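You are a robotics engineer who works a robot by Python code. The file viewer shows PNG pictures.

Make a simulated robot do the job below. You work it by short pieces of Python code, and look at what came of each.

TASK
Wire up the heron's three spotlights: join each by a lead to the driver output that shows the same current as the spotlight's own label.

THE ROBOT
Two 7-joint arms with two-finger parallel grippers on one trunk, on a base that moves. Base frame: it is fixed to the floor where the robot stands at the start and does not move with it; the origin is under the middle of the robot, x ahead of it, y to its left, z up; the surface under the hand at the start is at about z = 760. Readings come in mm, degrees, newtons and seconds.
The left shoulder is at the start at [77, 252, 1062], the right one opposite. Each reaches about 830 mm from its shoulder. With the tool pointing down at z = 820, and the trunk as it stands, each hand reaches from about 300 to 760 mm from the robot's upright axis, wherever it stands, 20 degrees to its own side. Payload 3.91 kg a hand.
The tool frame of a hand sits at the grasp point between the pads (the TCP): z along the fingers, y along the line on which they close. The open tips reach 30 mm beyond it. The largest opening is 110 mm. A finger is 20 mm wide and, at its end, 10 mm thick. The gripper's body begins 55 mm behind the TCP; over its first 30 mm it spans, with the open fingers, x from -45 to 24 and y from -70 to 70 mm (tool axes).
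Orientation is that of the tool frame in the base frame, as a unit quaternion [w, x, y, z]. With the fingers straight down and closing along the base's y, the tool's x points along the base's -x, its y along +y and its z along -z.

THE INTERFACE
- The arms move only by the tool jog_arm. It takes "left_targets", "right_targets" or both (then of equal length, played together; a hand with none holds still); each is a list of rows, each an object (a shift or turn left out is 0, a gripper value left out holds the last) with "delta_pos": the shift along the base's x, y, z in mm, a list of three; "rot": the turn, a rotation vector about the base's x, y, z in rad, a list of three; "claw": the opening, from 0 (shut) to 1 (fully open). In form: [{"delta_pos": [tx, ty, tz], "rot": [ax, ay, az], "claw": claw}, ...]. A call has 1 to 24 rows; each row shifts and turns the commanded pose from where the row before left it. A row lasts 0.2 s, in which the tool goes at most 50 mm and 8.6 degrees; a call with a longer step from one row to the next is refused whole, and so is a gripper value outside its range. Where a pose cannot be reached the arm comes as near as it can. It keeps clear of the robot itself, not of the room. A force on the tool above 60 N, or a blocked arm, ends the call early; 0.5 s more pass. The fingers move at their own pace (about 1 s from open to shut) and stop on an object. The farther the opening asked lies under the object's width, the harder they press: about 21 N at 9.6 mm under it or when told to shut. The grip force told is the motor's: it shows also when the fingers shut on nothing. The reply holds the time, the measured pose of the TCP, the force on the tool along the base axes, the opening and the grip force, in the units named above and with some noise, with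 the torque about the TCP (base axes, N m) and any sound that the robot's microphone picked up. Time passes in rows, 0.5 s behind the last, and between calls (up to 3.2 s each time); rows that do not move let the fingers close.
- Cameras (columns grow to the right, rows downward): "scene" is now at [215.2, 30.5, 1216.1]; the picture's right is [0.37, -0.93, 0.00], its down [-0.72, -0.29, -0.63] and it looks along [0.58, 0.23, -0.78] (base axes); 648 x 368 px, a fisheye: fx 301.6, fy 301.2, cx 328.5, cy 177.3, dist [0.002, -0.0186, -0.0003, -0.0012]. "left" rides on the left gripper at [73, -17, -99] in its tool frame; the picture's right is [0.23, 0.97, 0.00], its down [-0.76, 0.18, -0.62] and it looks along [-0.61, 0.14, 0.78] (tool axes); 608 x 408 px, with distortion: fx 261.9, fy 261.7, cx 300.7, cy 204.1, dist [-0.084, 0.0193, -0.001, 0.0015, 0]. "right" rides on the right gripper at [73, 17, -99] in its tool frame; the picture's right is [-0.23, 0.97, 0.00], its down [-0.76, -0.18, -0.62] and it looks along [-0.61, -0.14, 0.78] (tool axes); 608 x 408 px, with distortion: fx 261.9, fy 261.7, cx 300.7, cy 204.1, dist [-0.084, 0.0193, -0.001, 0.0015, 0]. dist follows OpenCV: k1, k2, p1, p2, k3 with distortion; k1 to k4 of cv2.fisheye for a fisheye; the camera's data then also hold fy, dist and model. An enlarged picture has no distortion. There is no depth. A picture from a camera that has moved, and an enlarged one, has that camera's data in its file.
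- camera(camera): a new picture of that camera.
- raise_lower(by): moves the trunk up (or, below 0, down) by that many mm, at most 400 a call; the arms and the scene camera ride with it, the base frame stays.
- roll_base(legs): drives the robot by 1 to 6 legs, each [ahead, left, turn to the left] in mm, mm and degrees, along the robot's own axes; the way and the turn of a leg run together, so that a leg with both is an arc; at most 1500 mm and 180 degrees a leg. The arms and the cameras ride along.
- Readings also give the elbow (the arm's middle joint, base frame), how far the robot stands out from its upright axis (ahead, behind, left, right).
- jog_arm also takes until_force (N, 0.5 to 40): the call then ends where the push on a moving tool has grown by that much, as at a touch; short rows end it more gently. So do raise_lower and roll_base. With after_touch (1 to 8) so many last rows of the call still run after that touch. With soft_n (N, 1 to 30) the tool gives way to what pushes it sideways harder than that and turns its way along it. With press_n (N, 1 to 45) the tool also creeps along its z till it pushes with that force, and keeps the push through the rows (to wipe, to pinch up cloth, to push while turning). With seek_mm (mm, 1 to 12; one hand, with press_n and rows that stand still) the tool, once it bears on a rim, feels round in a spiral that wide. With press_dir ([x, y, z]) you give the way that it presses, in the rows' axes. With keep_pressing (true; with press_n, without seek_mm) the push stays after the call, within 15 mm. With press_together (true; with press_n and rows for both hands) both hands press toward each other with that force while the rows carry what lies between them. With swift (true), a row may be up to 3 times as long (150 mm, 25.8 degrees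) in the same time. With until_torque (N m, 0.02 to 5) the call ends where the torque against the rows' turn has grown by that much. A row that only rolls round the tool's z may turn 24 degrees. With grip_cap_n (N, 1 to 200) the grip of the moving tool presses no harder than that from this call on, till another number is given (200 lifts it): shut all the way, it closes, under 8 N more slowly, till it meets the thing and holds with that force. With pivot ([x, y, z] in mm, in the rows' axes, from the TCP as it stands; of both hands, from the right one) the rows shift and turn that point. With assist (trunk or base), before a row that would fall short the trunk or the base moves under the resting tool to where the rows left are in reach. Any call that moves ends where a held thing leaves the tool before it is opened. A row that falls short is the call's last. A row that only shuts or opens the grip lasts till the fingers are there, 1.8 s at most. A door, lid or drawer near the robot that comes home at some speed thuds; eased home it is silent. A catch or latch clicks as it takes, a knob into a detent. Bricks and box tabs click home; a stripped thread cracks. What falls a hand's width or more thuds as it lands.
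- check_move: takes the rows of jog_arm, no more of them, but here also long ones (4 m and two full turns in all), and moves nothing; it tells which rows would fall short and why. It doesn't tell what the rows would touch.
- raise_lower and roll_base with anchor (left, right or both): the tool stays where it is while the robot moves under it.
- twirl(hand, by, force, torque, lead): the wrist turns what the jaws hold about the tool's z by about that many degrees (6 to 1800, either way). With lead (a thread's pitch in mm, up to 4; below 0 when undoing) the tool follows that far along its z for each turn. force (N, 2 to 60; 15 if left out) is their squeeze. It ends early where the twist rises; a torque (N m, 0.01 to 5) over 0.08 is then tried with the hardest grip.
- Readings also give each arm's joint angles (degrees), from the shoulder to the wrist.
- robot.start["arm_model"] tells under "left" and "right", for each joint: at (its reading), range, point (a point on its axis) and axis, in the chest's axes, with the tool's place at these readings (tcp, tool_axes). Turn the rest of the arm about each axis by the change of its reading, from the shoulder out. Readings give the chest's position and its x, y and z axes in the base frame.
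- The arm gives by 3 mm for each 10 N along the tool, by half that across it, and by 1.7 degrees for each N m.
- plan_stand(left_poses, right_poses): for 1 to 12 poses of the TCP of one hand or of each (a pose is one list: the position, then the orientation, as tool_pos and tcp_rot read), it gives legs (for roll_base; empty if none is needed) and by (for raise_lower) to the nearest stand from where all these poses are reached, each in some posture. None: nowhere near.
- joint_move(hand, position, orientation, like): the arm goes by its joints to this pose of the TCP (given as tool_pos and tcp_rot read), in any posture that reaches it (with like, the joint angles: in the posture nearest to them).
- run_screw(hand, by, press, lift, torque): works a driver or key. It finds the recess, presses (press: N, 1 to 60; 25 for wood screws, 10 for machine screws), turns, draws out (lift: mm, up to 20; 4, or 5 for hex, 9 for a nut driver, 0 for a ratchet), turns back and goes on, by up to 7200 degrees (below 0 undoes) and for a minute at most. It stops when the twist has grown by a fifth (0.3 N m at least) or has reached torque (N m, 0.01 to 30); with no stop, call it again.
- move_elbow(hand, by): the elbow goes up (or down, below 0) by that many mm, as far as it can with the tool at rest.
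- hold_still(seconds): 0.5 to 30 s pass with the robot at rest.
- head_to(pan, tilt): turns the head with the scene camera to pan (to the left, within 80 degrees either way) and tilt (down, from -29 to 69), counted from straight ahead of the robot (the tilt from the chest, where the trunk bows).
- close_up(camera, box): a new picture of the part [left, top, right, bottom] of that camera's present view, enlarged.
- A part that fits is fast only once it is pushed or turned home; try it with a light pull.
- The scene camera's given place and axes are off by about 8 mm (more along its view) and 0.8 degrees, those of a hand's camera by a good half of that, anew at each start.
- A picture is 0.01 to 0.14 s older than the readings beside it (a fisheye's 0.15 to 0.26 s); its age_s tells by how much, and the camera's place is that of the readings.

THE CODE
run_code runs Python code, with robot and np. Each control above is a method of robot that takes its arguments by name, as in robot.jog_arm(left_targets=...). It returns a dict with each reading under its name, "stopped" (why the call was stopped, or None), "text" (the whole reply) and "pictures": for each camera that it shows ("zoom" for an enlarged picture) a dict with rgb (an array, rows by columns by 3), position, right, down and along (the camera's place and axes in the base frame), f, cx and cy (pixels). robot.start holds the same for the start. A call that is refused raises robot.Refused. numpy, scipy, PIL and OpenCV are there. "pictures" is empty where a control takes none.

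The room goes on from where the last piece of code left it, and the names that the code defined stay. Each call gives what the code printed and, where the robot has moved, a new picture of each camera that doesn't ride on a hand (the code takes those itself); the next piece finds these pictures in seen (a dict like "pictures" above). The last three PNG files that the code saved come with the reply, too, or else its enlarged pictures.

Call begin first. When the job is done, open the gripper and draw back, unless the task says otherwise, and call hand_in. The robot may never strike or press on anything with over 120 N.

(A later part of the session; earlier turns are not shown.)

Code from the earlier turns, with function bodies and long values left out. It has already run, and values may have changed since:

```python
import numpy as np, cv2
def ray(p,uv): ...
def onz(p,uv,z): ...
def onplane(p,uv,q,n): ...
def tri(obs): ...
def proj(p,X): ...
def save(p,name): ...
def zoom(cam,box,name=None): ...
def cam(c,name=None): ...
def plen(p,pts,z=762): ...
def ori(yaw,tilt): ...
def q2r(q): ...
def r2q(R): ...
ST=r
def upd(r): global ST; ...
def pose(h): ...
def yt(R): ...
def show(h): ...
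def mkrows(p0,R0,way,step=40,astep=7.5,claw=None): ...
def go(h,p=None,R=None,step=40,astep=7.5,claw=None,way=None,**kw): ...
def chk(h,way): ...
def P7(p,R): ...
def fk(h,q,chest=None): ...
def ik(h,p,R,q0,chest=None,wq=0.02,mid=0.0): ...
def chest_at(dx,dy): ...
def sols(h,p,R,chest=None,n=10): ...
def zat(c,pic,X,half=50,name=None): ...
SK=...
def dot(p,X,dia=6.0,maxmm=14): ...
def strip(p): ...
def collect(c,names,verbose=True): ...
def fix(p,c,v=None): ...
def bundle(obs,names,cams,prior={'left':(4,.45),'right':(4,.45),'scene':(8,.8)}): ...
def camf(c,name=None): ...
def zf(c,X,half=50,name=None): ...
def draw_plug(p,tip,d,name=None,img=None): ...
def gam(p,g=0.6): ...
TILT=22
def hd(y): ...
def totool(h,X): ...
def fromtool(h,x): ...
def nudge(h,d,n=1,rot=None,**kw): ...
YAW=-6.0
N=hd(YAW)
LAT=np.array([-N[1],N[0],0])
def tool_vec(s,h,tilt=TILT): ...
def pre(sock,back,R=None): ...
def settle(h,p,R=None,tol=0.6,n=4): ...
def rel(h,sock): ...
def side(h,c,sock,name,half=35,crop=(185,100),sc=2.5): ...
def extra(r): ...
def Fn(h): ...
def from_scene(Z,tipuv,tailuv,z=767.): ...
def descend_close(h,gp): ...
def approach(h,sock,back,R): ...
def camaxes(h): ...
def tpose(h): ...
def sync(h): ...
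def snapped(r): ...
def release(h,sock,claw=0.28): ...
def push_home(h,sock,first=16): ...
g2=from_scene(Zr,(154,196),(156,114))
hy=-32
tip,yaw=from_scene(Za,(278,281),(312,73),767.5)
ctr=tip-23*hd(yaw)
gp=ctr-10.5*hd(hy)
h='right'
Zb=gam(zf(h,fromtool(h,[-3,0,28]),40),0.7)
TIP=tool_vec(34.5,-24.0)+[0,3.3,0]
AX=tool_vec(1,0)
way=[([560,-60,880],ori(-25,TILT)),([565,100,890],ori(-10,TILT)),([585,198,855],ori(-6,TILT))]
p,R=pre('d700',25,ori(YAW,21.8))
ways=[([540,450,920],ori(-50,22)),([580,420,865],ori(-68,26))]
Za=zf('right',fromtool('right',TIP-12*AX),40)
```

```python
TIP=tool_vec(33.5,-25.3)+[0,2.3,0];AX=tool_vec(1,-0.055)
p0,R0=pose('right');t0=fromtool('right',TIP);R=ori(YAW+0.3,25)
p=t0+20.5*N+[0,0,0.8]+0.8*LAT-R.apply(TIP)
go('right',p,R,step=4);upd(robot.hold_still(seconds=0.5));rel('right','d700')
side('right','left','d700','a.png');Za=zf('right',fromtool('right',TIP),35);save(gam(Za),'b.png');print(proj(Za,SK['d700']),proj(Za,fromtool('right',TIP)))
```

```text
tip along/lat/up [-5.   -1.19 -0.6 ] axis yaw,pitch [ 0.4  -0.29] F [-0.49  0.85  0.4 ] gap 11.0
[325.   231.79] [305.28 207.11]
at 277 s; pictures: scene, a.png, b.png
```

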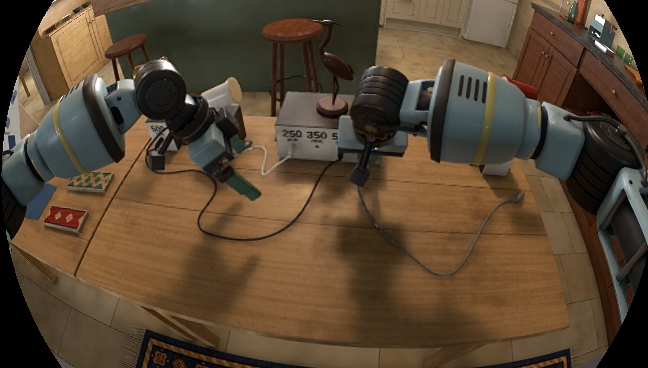

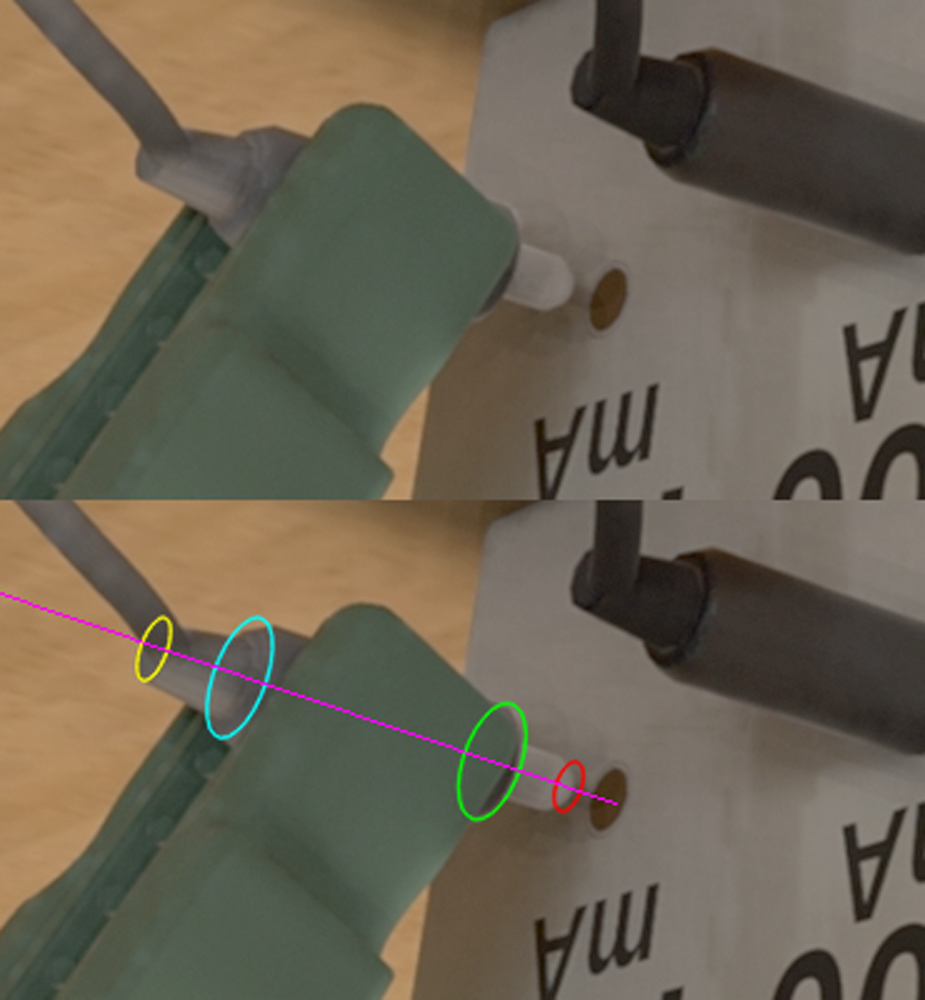

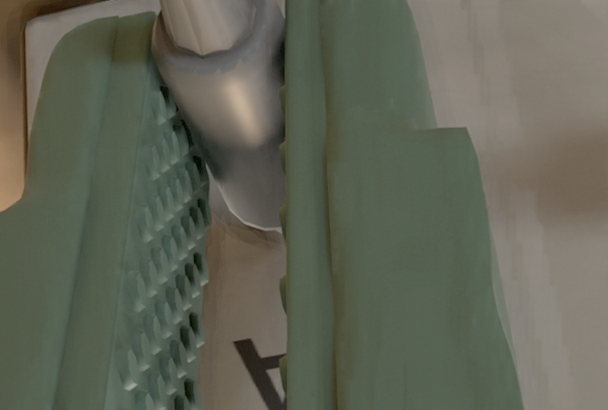

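```python
nudge('right',4*LAT+[0,0,0.6],3);upd(robot.hold_still(seconds=0.5));rel('right','d700')
side('right','left','d700','a.png');Za=zf('right',fromtool('right',TIP),35);save(gam(Za),'b.png');print(proj(Za,SK['d700']),proj(Za,fromtool('right',TIP)))
```

```text
tip along/lat/up [-4.56  4.16 -1.8 ] axis yaw,pitch [ 0.27 -0.28] F [-0.29 -0.13  0.3 ] gap 11.1
[280.31 251.61] [308.21 210.14]
at 279 s; pictures: scene, a.png, b.png
```

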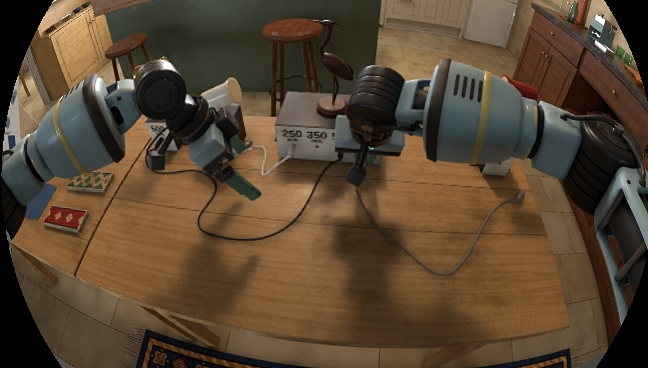

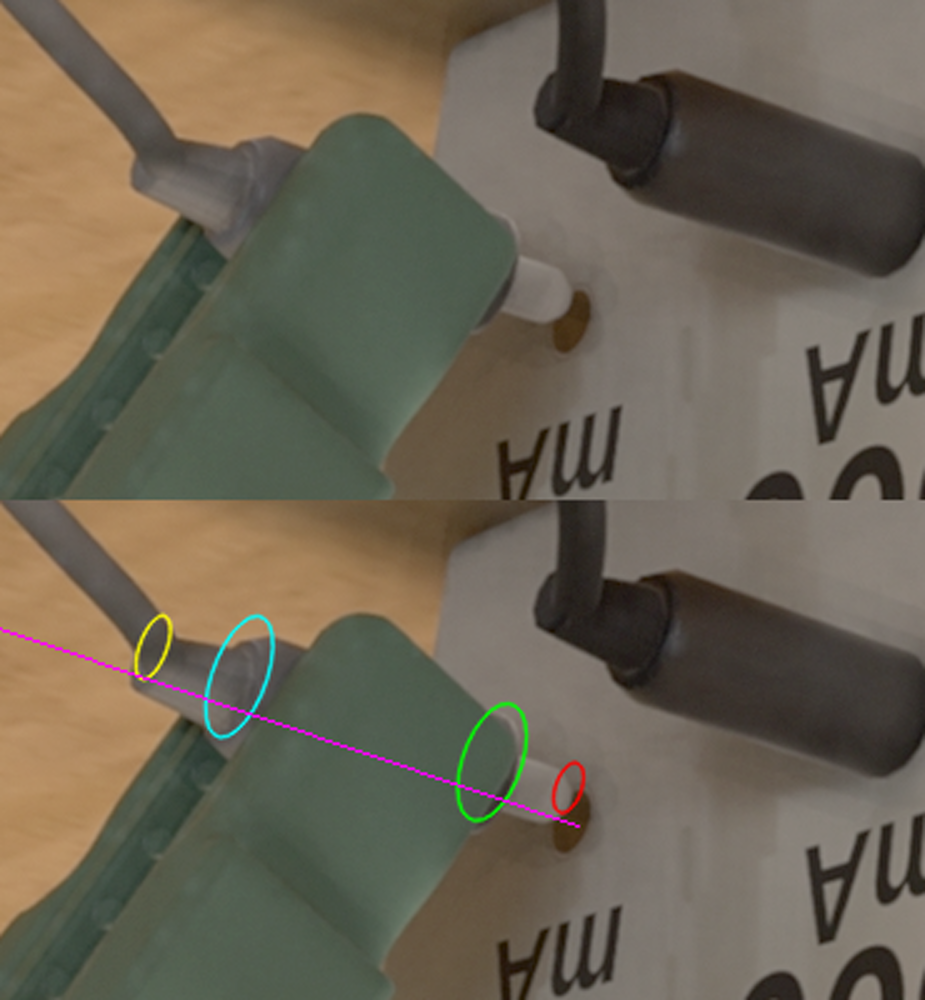

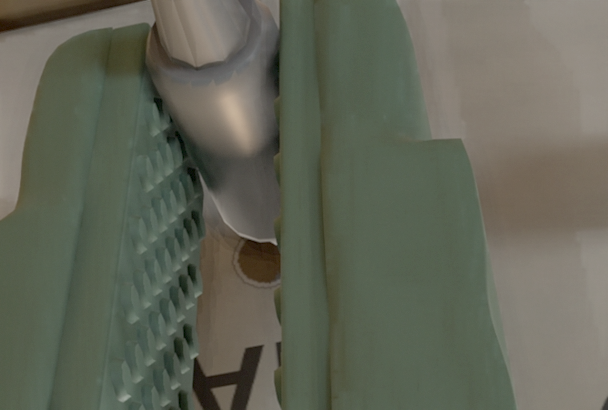

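```python
nudge('right',-1.5*LAT+[0,0,1.5],2);upd(robot.hold_still(seconds=0.5));rel('right','d700')
side('right','left','d700','a.png');Za=zf('right',fromtool('right',TIP),35);save(gam(Za),'b.png')
```

```text
tip along/lat/up [-3.04  2.11  0.7 ] axis yaw,pitch [ 0.27 -0.28] F [ 0.23 -0.28 -0.2 ] gap 11.1
at 280 s; pictures: scene, a.png, b.png
```

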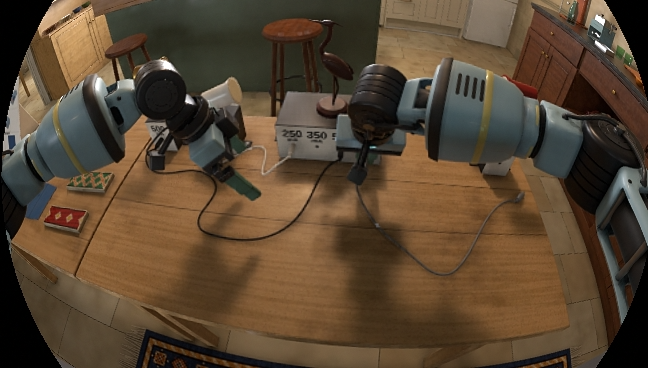

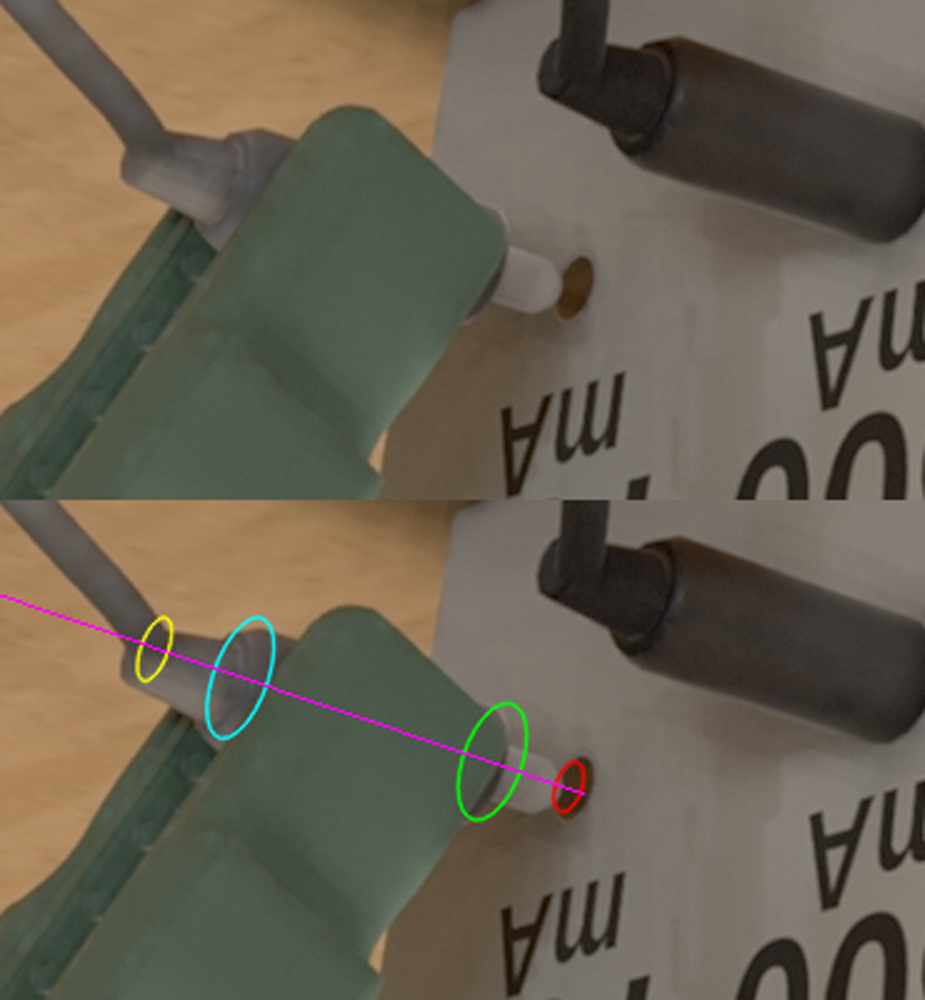

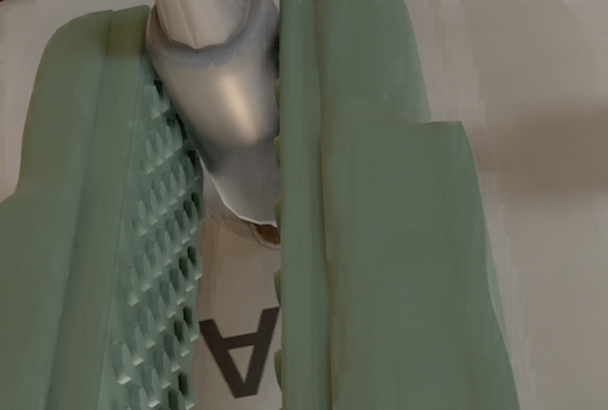

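```python
nudge('right',[0,0,-0.3])
ok=push_home('right','d700',14);print(ok)
side('right','left','d700','a.png');Za=zf('right',fromtool('right',TIP),35);save(gam(Za),'b.png')
```

```text
STOPPED: stopped in row 10 (right hand): the force on the tool changed by as much as was asked; the commanded pose now lies on the row's line, as far along as the tool got
   >> ["stopped in row 10 (right hand): the force on the tool changed by as much as was asked; the commanded pose now lies on the row's line, as far along as the tool got"]
tip along/lat/up [2.32 0.75 0.66] axis yaw,pitch [-0.17 -0.49] F [-1.33 -2.65 -0.6 ] gap 11.1
tip along/lat/up [2.36 0.88 0.68] axis yaw,pitch [ 0.05 -0.62] F [-2.67 -3.3  -2.6 ] gap 11.1
tip along/lat/up [2.15 2.37 0.81] axis yaw,pitch [-0.03 -0.74] F [-6.41 -3.09 -1.2 ] gap 11.1
tip along/lat/up [2.89 2.55 1.04] axis yaw,pitch [-0.03 -0.85] F [-8.04 -2.96 -0.6 ] gap 11.1
tip along/lat/up [3.09 2.51 1.14] axis yaw,pitch [-0.06 -0.85] F [-9.8  -3.34  0.9 ] gap 11.1
tip along/lat/up [3.83 1.62 0.06] axis yaw,pitch [-0.08 -0.98] F [-11.14  -4.99   1.5 ] gap 11.1
tip along/lat/up [6.67 1.98 0.54] axis yaw,pitch [-0.06 -0.85] F [-9.99 -4.47  0.3 ] gap 11.1
   >> ['heard: snap']
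tip along/lat/up [ 8.76  2.16 -1.06] axis yaw,pitch [-0.03 -0.85] F [-8.51 -3.21 -0.3 ] gap 11.0
tip along/lat/up [ 9.16  2.15 -1.21] axis yaw,pitch [-0.06 -1.09] F [-10.21  -4.29   0.7 ] gap 11.0
tip along/lat/up [9.6  1.79 0.39] axis yaw,pitch [-0.06 -1.09] F [-14.69  -5.67   0.4 ] gap 11.0
True
at 288 s; pictures: scene, a.png, b.png
```

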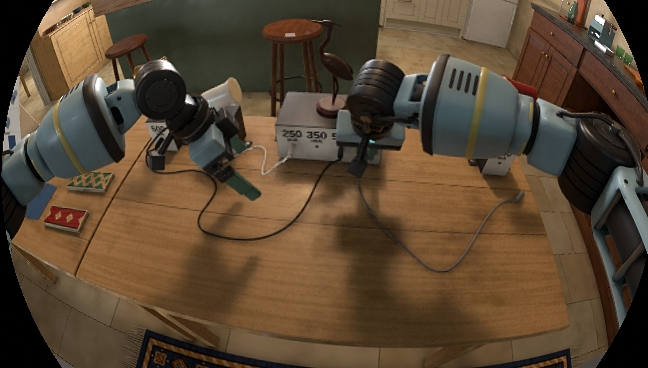

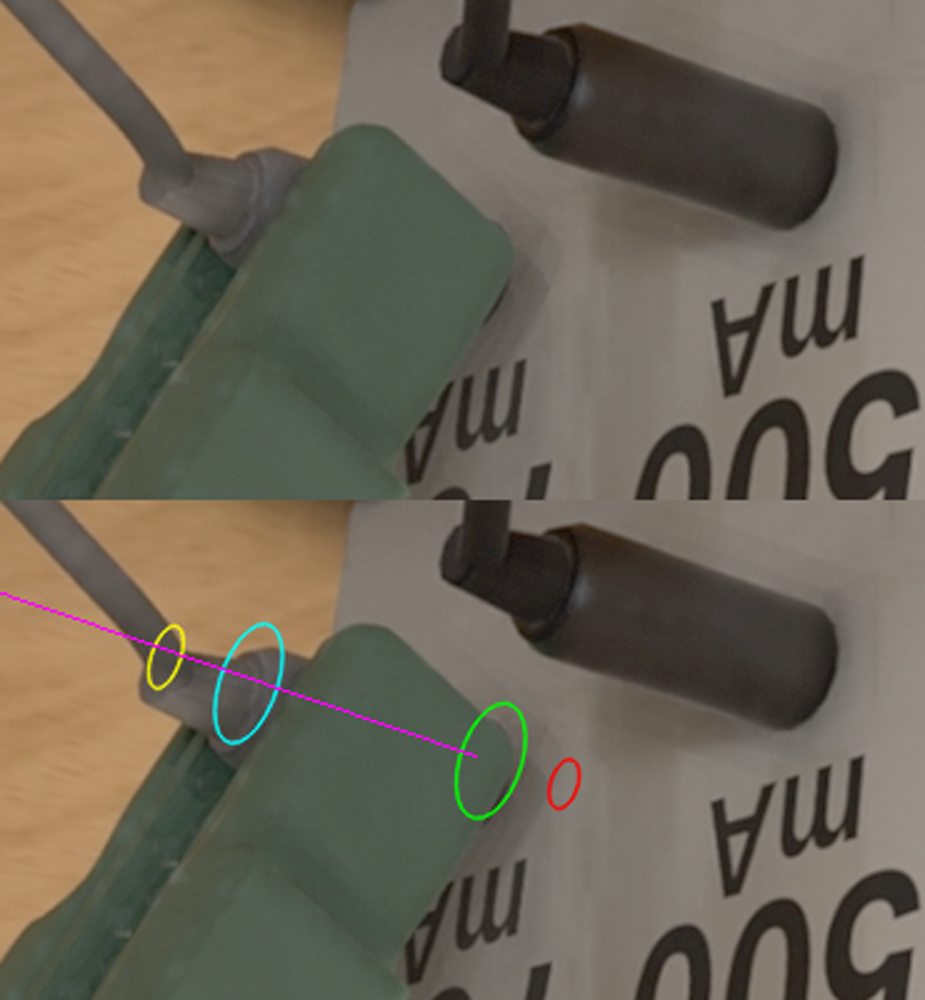

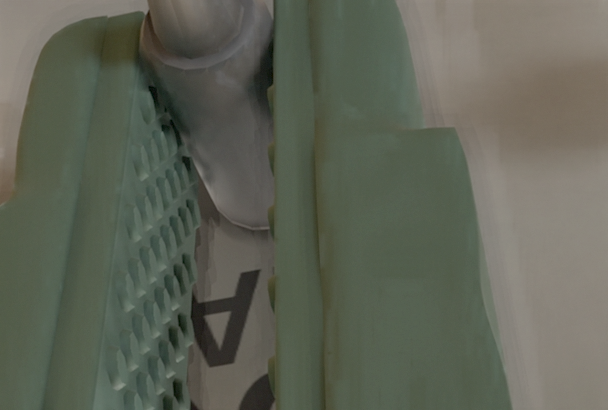

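```python
release('right','d700')
Zr=zf('left',SK['d700']-15*N+20*LAT,35,'a.png');Za=zf('right',SK['d700']-15*N,40,'b.png')
```

```text
tip along/lat/up [9.66 1.73 0.47] axis yaw,pitch [-0.17 -0.96] F [-12.29  -4.61   1.1 ] gap 11.0
tip along/lat/up [9.61 1.67 0.44] axis yaw,pitch [-0.2  -0.84] F [-9.81 -4.25 -0.6 ] gap 11.0
tip along/lat/up [9.57 1.68 0.37] axis yaw,pitch [-0.06 -0.96] F [-7.28 -3.48 -0.3 ] gap 11.0
tip along/lat/up [9.61 1.74 0.38] axis yaw,pitch [-0.03 -0.63] F [-4.84 -2.72 -1.  ] gap 11.0
tip along/lat/up [9.55 1.77 0.34] axis yaw,pitch [-0.06 -0.51] F [-0.37 -3.16 -0.7 ] gap 11.0
tip along/lat/up [9.61 1.68 0.43] axis yaw,pitch [-0.06 -0.37] F [ 1.42 -2.06 -2.6 ] gap 11.0
tip along/lat/up [9.61 1.68 0.43] axis yaw,pitch [-0.06 -0.37] F [ 2.45 -2.26 -1.7 ] gap 11.0
tip along/lat/up [9.61 1.74 0.43] axis yaw,pitch [-0.03 -0.38] F [ 2.41  0.05 -2.1 ] gap 11.0
tip along/lat/up [7.04 1.34 2.23] axis yaw,pitch [ 0.21 -0.38] F [ 0.91 -0.01  0.2 ] gap 30.4
right t 297.3 p [601.1 201.1 889.8] yaw/tilt/roll [-5.89 24.99 -0.1 ] F [-0.1, -0.5, -0.4] M [-0.02, -0.05, 0.01] gap 30.4 grip 0.2 
   J [125.0, 21.6, -93.9, 93.7, -112.2, 82.2, -99.8] elbow [397.0, -71.3, 1077.6]
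at 297 s; pictures: scene, a.png, b.png
```

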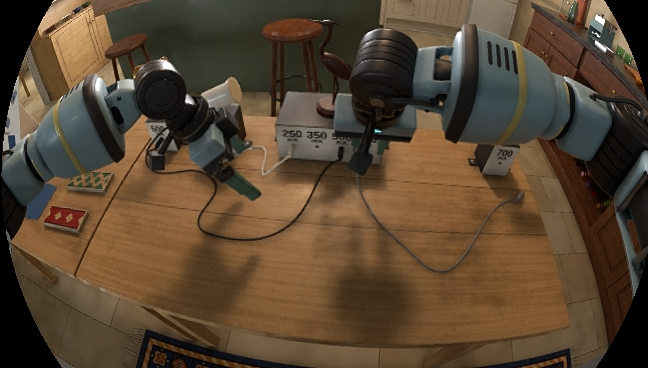

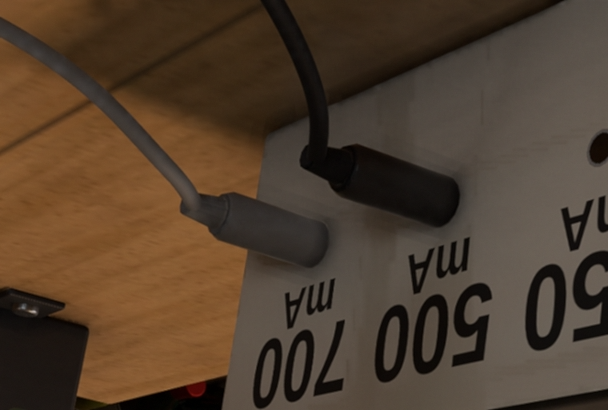

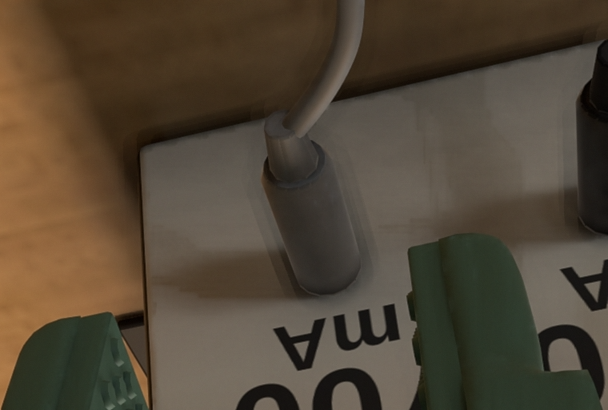

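```python
upd(robot.head_to(pan=-25,tilt=48))
tip,yaw=g2;tip=tip+[-1,-0.5,0]
gp=tip-33.5*hd(yaw);gp[2]=825
way=[([540,50,910],ori(-25,TILT)),(gp+[-20,10,70],ori(yaw,TILT)),(gp+[0,0,20],ori(yaw,TILT))]
chk('right',way)
go('right',way=way,step=25);upd(robot.hold_still(seconds=0.5));show('right')
Za=gam(zf('right',tip-20*hd(yaw)+[0,0,5],55),0.7)
draw_plug(Za,tip,hd(yaw),'a.png');save(Za,'b.png')
```

```text
every row is in reach
right t 303.1 p [ 572.3 -147.9  846.3] yaw/tilt/roll [-55.07  22.12   0.22] F [-0.7, -0.4, 0.4] M [-0.01, 0.0, -0.02] gap 30.4 grip 0.0 
   J [121.2, 59.8, -95.6, 97.1, -113.5, 84.9, -85.3] elbow [272.9, -249.1, 1056.5]
at 303 s; pictures: scene, a.png, b.png
```

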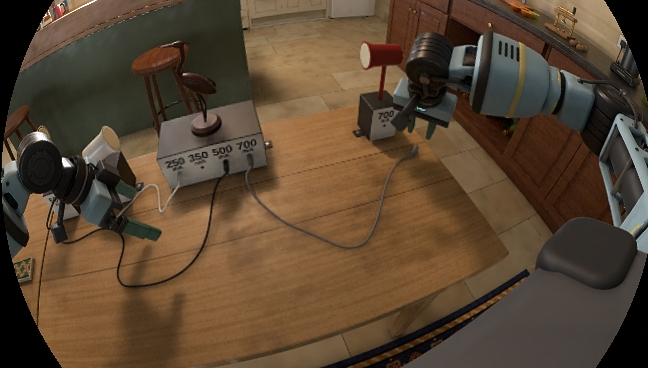

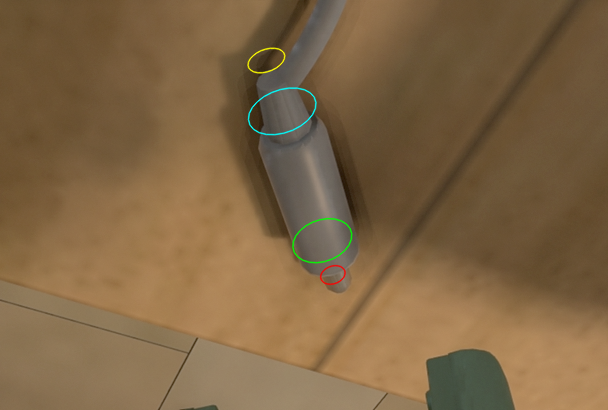

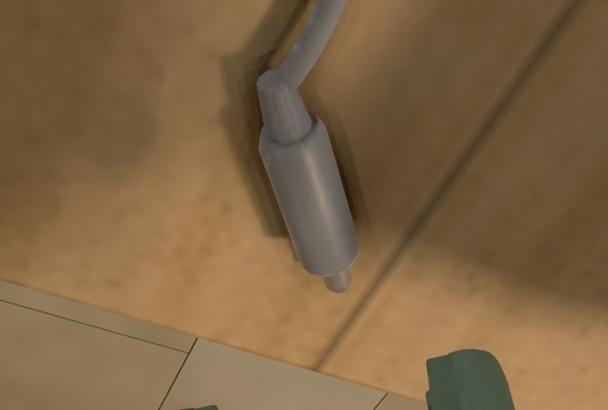

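```python
tip,yaw=from_scene(Za,(339,286),(272,80),767.5)
gp=tip-33.5*hd(yaw);gp[2]=799
go('right',gp+[0,0,15],ori(yaw,TILT),step=8)
go('right',gp,ori(yaw,TILT),step=4,until_force=4);upd(robot.hold_still(seconds=0.5));show('right');print(gp)
Za=gam(zf('right',tip-20*hd(yaw),45),0.7);draw_plug(Za,tip,hd(yaw),'a.png');print(totool('right',tip))
Zs=zf('scene',[610,-130,810],40,'c.png')
```

```text
tip [ 593.   -173.94  767.5 ] yaw -54.5 len 45.8
right t 306.3 p [ 573.2 -144.7  797.3] yaw/tilt/roll [-54.65  22.08  -0.28] F [-0.2, -0.4, 0.8] M [0.0, 0.0, 0.02] gap 30.4 grip 0.0 
   J [117.0, 58.5, -98.4, 95.1, -116.4, 79.4, -83.6] elbow [273.5, -245.8, 1043.3]
[ 573.54 -146.67  799.  ]
[-21.51  -0.62  40.89]
at 306 s; pictures: scene, a.png, c.png
```

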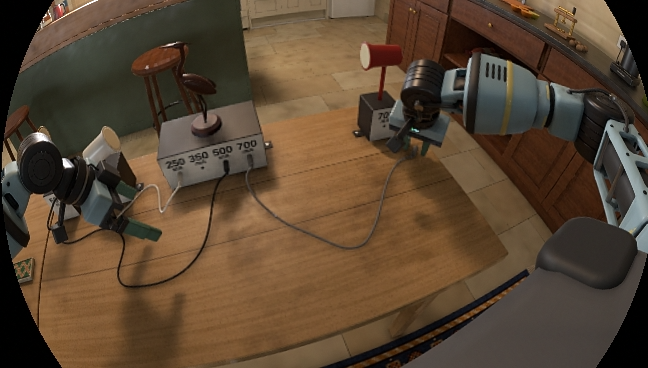

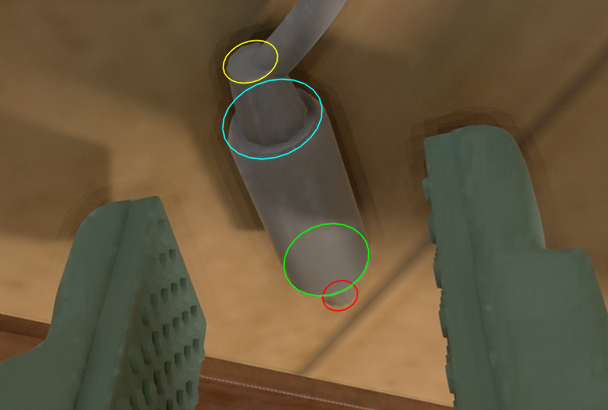

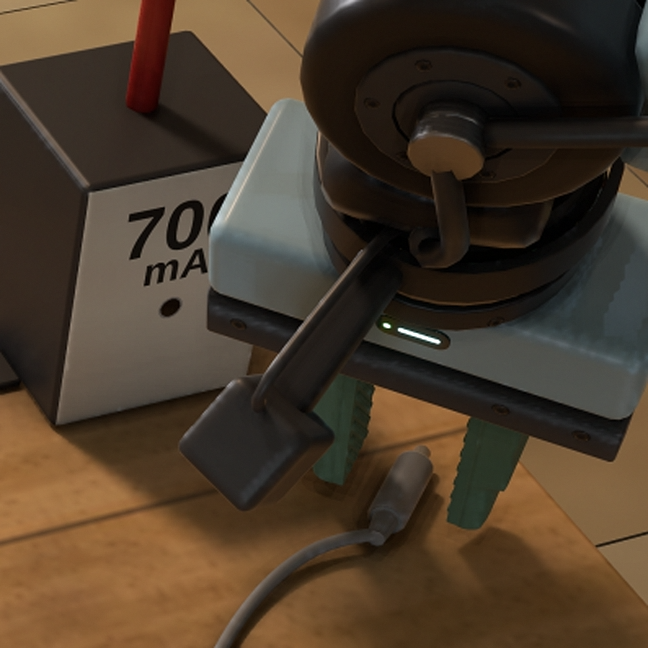

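```python
h='right'
nudge(h,1.0*hd(yaw)+[0,0,-1.5])
r=upd(robot.jog_arm(right_targets=[{'delta_pos':[0,0,-0.8]}]*12,until_force=2.5));show(h)
r=upd(robot.hold_still(seconds=0.5))
if ST[h+'_force'][2]>1.0: nudge(h,[0,0,0.8])
for c in (0.17,): upd(robot.jog_arm(right_targets=[{'claw':c}]))
upd(robot.jog_arm(right_targets=[{'claw':0.0},{}, {}]));show(h)
nudge(h,[-3,3,15],3);nudge(h,[-15,15,25],3);show(h)
TIP=tool_vec(33.5,-24.5)+[0,1.5,0];AX=tool_vec(1,0)
Zb=gam(zf(h,fromtool(h,[-3,0,28]),40),0.7)
draw_plug(Zb,fromtool(h,TIP),pose(h)[1].apply(AX),'c.png');
p,R=pre('s700',25,ori(YAW,22))
ways=[([540,250,930],ori(-60,22)),([550,125,870],ori(-68,26))]
chk('right',[(p-30*N+[0,0,10],R),(p,R)]);chk('left',ways)
```

```text
STOPPED: stopped in row 9 (right hand): the force on the tool changed by as much as was asked; the commanded pose now lies on the row's line, as far along as the tool got
right t 309.0 p [ 573.  -148.2  792. ] yaw/tilt/roll [-54.65  22.08  -0.28] F [-0.2, -0.1, -0.5] M [0.01, -0.02, -0.01] gap 30.4 grip 0.0 
   J [116.3, 58.3, -98.5, 94.6, -116.8, 78.7, -83.5] elbow [276.0, -243.6, 1040.4]
right t 311.1 p [ 572.6 -147.   790.6] yaw/tilt/roll [-54.65  22.08  -0.28] F [0.5, -1.2, 0.9] M [-0.01, -0.02, 0.02] gap 10.7 grip 20.3 
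   J [116.2, 58.3, -98.5, 94.6, -116.8, 78.7, -83.5] elbow [275.6, -247.4, 1039.4]
right t 313.1 p [ 555.1 -129.1  832.7] yaw/tilt/roll [-54.54  22.19  -0.25] F [0.4, -0.3, -0.3] M [0.03, -0.02, -0.03] gap 10.7 grip 21.4 
   J [119.6, 60.3, -96.4, 101.9, -115.0, 85.1, -81.1] elbow [267.7, -253.9, 1051.2]
every row is in reach
every row is in reach
at 313 s; pictures: scene, c.png
```

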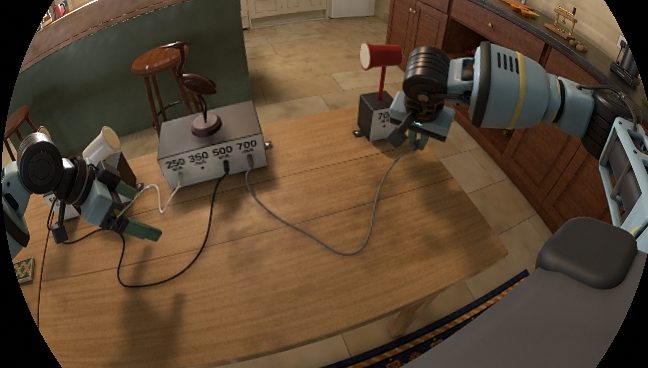

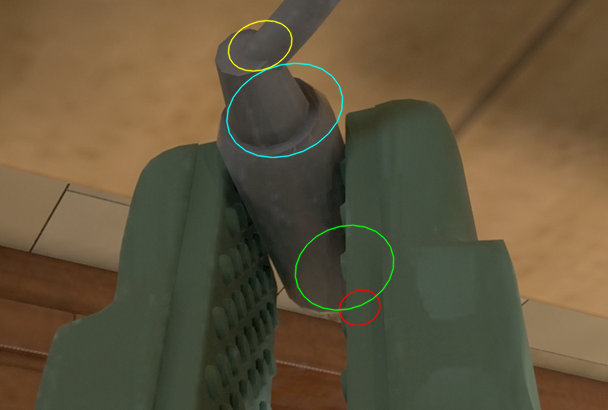

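```python
TIP=tool_vec(33.0,-24.5)+[0,0.3,0]
p,R=pre('s700',25,ori(YAW,22))
go('right',way=[(p-30*N+[0,0,10],R),(p,R)],step=12,astep=5);upd(robot.hold_still(seconds=0.5));show('right');rel('right','s700')
go('left',way=ways,step=30);upd(robot.hold_still(seconds=1.0));show('left');rel('right','s700')
Lp=camf('left','c.png')
Z=side('right','left','s700','a.png');print(dot(Z,SK['s700']),proj(Z,SK['s700']))
Za=zf('right',fromtool('right',TIP-12*AX),40);draw_plug(gam(Za),fromtool('right',TIP),pose('right')[1].apply(AX),'b.png');
```

```text
right t 316.6 p [ 595.1 -103.1  823.2] yaw/tilt/roll [-6.07 22.17  0.02] F [0.1, -0.6, -0.3] M [0.02, 0.02, 0.0] gap 10.7 grip 21.2 
   J [119.8, 61.3, -97.5, 98.0, -109.1, 64.9, -131.9] elbow [263.5, -254.8, 1049.8]
tip along/lat/up [-24.46   0.46  -1.7 ] axis yaw,pitch [-0.07  0.17] F [ 0.16 -0.59 -0.3 ] gap 10.7
left t 320.5 p [549.8 124.  869.5] yaw/tilt/roll [-68.13  25.76  -0.15] F [0.2, 0.5, 0.2] M [0.01, -0.01, 0.0] gap 109.9 grip 0.0 
   J [117.1, -1.5, -87.8, 72.8, 81.9, -65.1, 6.5] elbow [405.0, 487.5, 1041.6]
tip along/lat/up [-25.22  -0.03  -2.2 ] axis yaw,pitch [-0.07  0.17] F [-0.29 -0.13  0.3 ] gap 10.7
(np.float64(3.857462373767187), array([378.16, 247.66]), array([3.25, 6.44])) [393.49 246.5 ]
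at 320 s; pictures: scene, c.png, a.png, b.png
```

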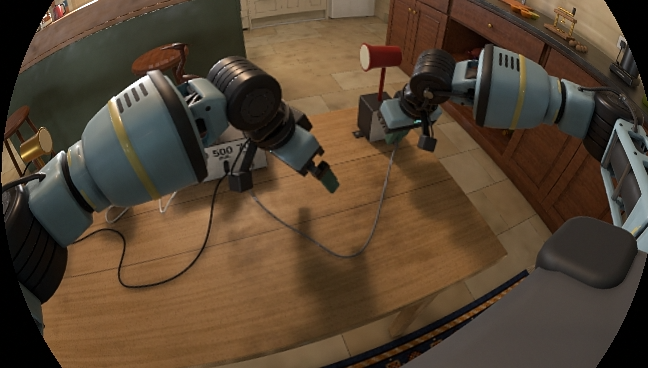

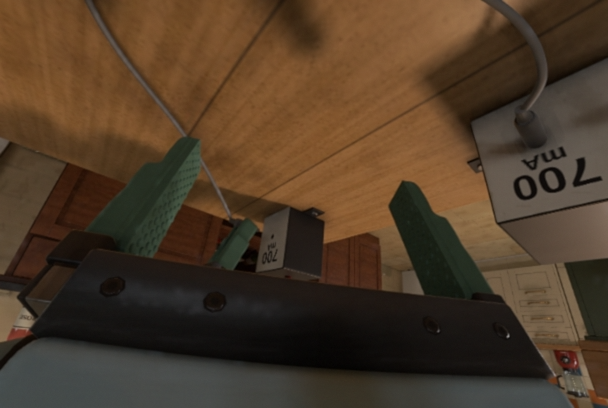

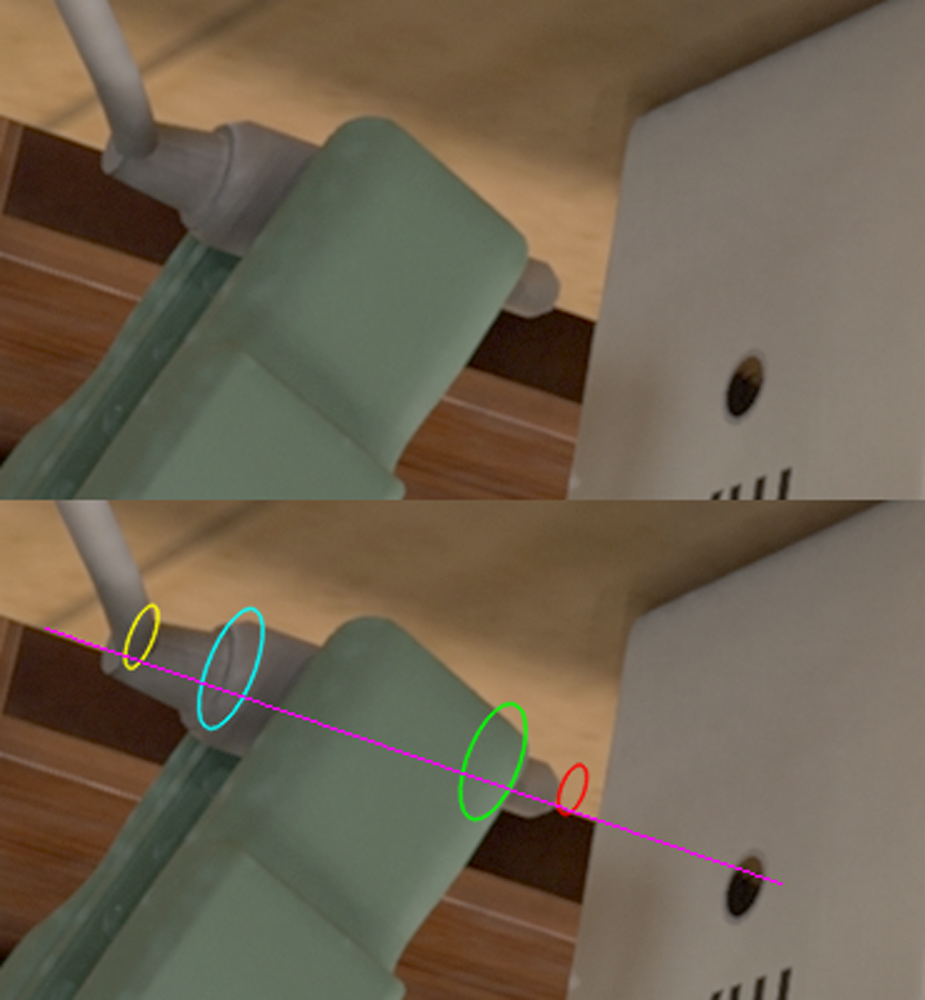

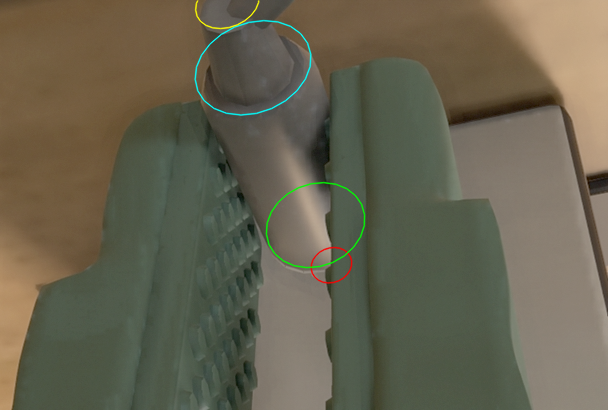

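```python
SK['s700']=np.array([648.5,-108.5,801.7])
TIP=tool_vec(31,-24.0)+[0,0.3,0];AX=tool_vec(1,-0.03)
t0=fromtool('right',TIP);R=ori(YAW,23.7)
p=t0+17*N+[0,0,2.3]+1.0*LAT-R.apply(TIP)
go('right',p,R,step=4);upd(robot.hold_still(seconds=0.5));rel('right','s700')
side('right','left','s700','a.png');Za=zf('right',fromtool('right',TIP),35);save(gam(Za),'b.png');print(proj(Za,SK['s700']),proj(Za,fromtool('right',TIP)))
```

```text
tip along/lat/up [-5.62  1.46 -0.37] axis yaw,pitch [ 0.04 -0.02] F [ 0.02 -0.2   0.1 ] gap 10.7
[303.45 239.26] [305.8 207.9]
at 322 s; pictures: scene, a.png, b.png
```

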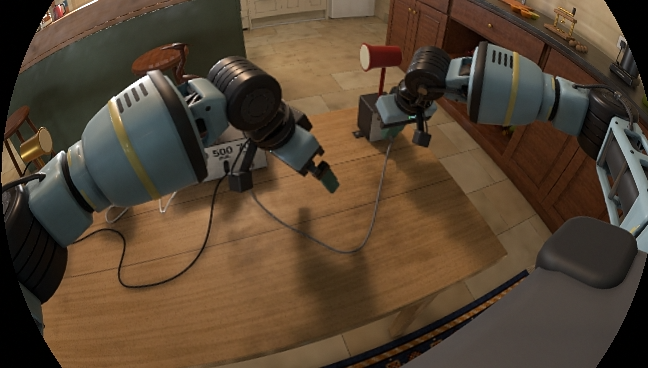

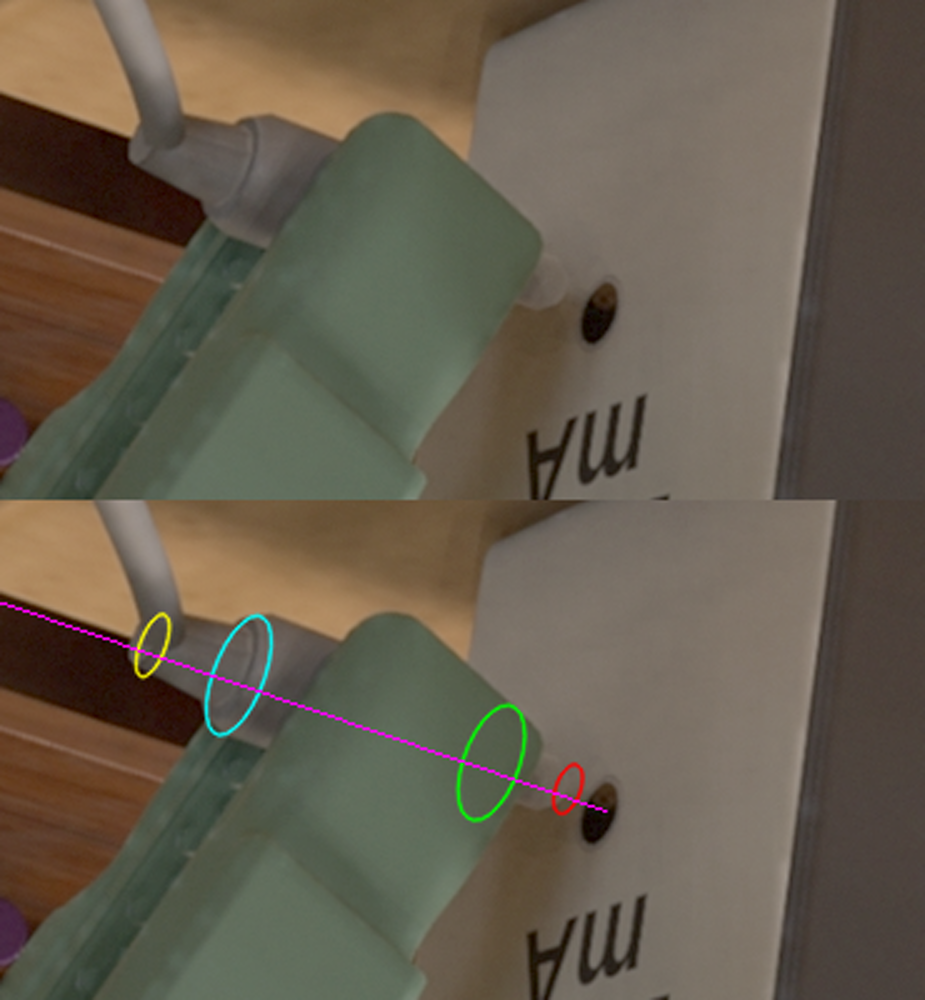

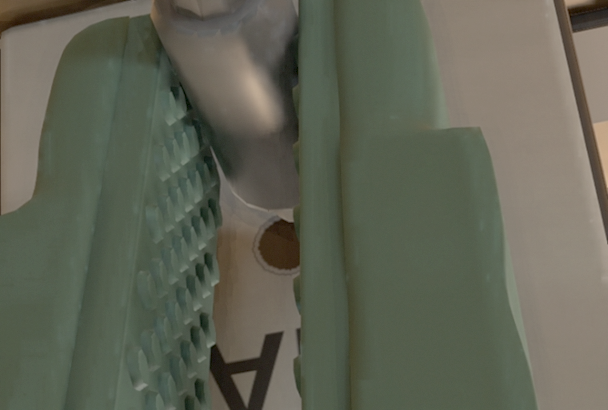

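```python
nudge('right',-1.4*LAT+[0,0,1.0]+1.0*N,2);upd(robot.hold_still(seconds=0.5));rel('right','s700')
side('right','left','s700','a.png');Za=zf('right',fromtool('right',TIP),35);save(gam(Za),'b.png')
```

```text
tip along/lat/up [-3.69  1.21  1.93] axis yaw,pitch [-0.07 -0.02] F [ 0.03 -0.3   0.  ] gap 10.7
at 323 s; pictures: scene, a.png, b.png
```

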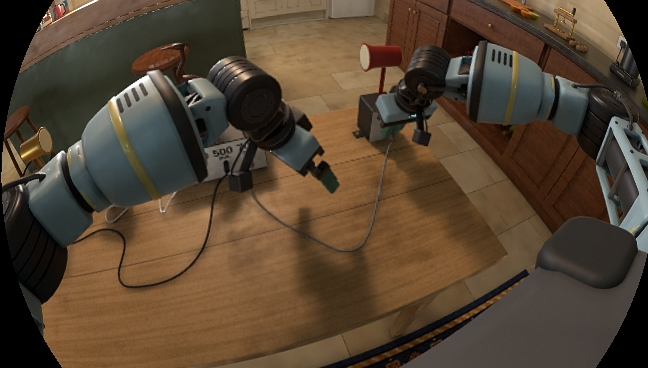

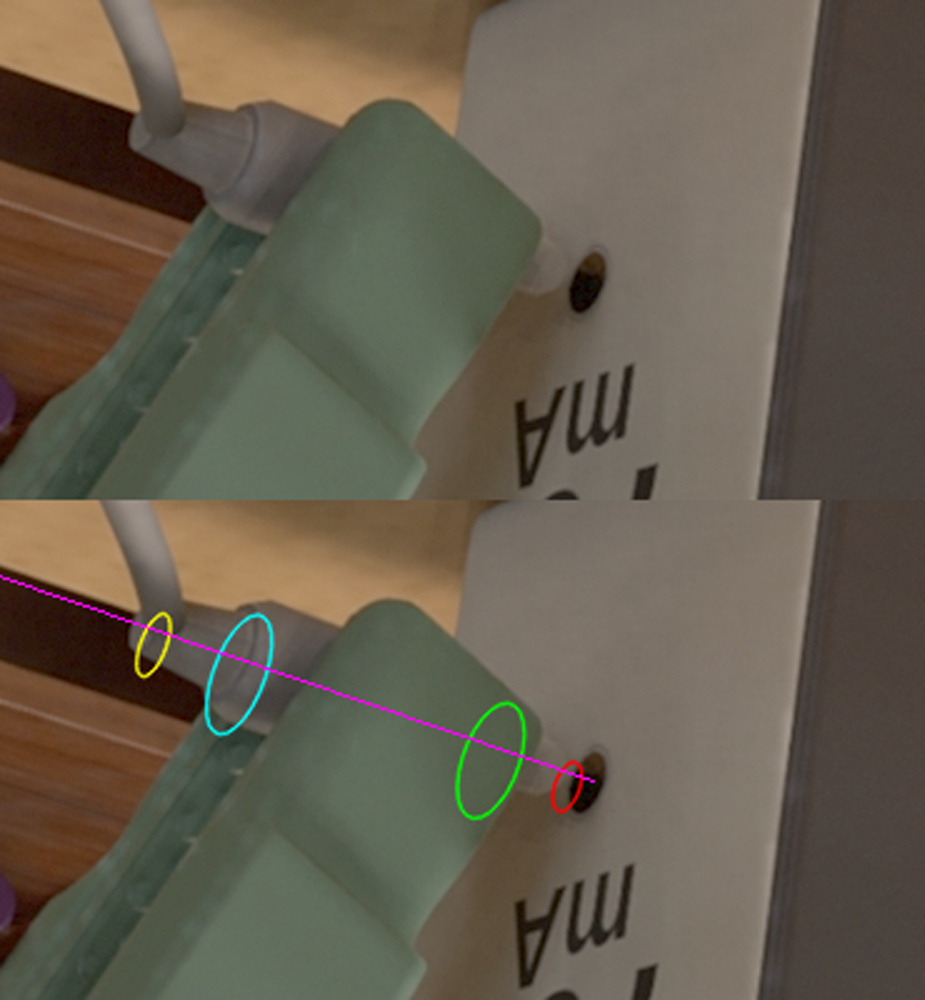

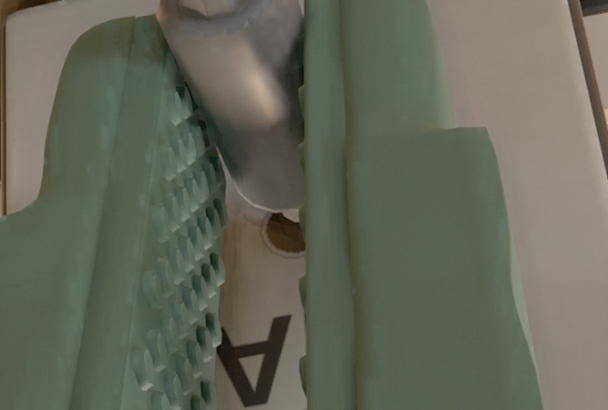

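```python
nudge('right',-0.8*LAT)
ok=push_home('right','s700',15);print(ok)
side('right','left','s700','a.png');Za=zf('right',fromtool('right',TIP),35);save(gam(Za),'b.png')
```

```text
STOPPED: stopped in row 14 (right hand): the force on the tool changed by as much as was asked; the commanded pose now lies on the row's line, as far along as the tool got
   >> ["stopped in row 14 (right hand): the force on the tool changed by as much as was asked; the commanded pose now lies on the row's line, as far along as the tool got"]
tip along/lat/up [ 4.95 -2.1   1.07] axis yaw,pitch [-0.2  -0.85] F [-0.24  0.38 -0.9 ] gap 10.7
tip along/lat/up [ 5.   -2.12  1.18] axis yaw,pitch [-0.25 -0.48] F [-3.23 -0.84 -0.9 ] gap 10.7
tip along/lat/up [ 5.22 -2.12  1.17] axis yaw,pitch [ 0.13 -0.49] F [-7.18 -2.46 -0.6 ] gap 10.7
tip along/lat/up [ 6.   -1.84  1.07] axis yaw,pitch [ 0.13 -0.49] F [-10.17  -1.77   0.  ] gap 10.7
tip along/lat/up [ 5.98 -1.14  1.61] axis yaw,pitch [ 0.13 -0.6 ] F [-12.45  -0.2    0.9 ] gap 10.7
tip along/lat/up [ 8.3  -1.74  0.37] axis yaw,pitch [ 0.15 -0.49] F [-10.09   0.35  -0.5 ] gap 10.7
   >> ['heard: snap']
tip along/lat/up [ 9.24 -2.1   1.07] axis yaw,pitch [ 0.13 -0.49] F [-9.3  -1.48  0.8 ] gap 10.7
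tip along/lat/up [ 9.65 -2.27  1.17] axis yaw,pitch [-0.01 -0.48] F [-10.6   -0.51  -0.3 ] gap 10.7
tip along/lat/up [ 9.56 -2.16  1.01] axis yaw,pitch [ 0.13 -0.96] F [-15.94  -0.47  -0.4 ] gap 10.7
True
at 332 s; pictures: scene, a.png, b.png
```

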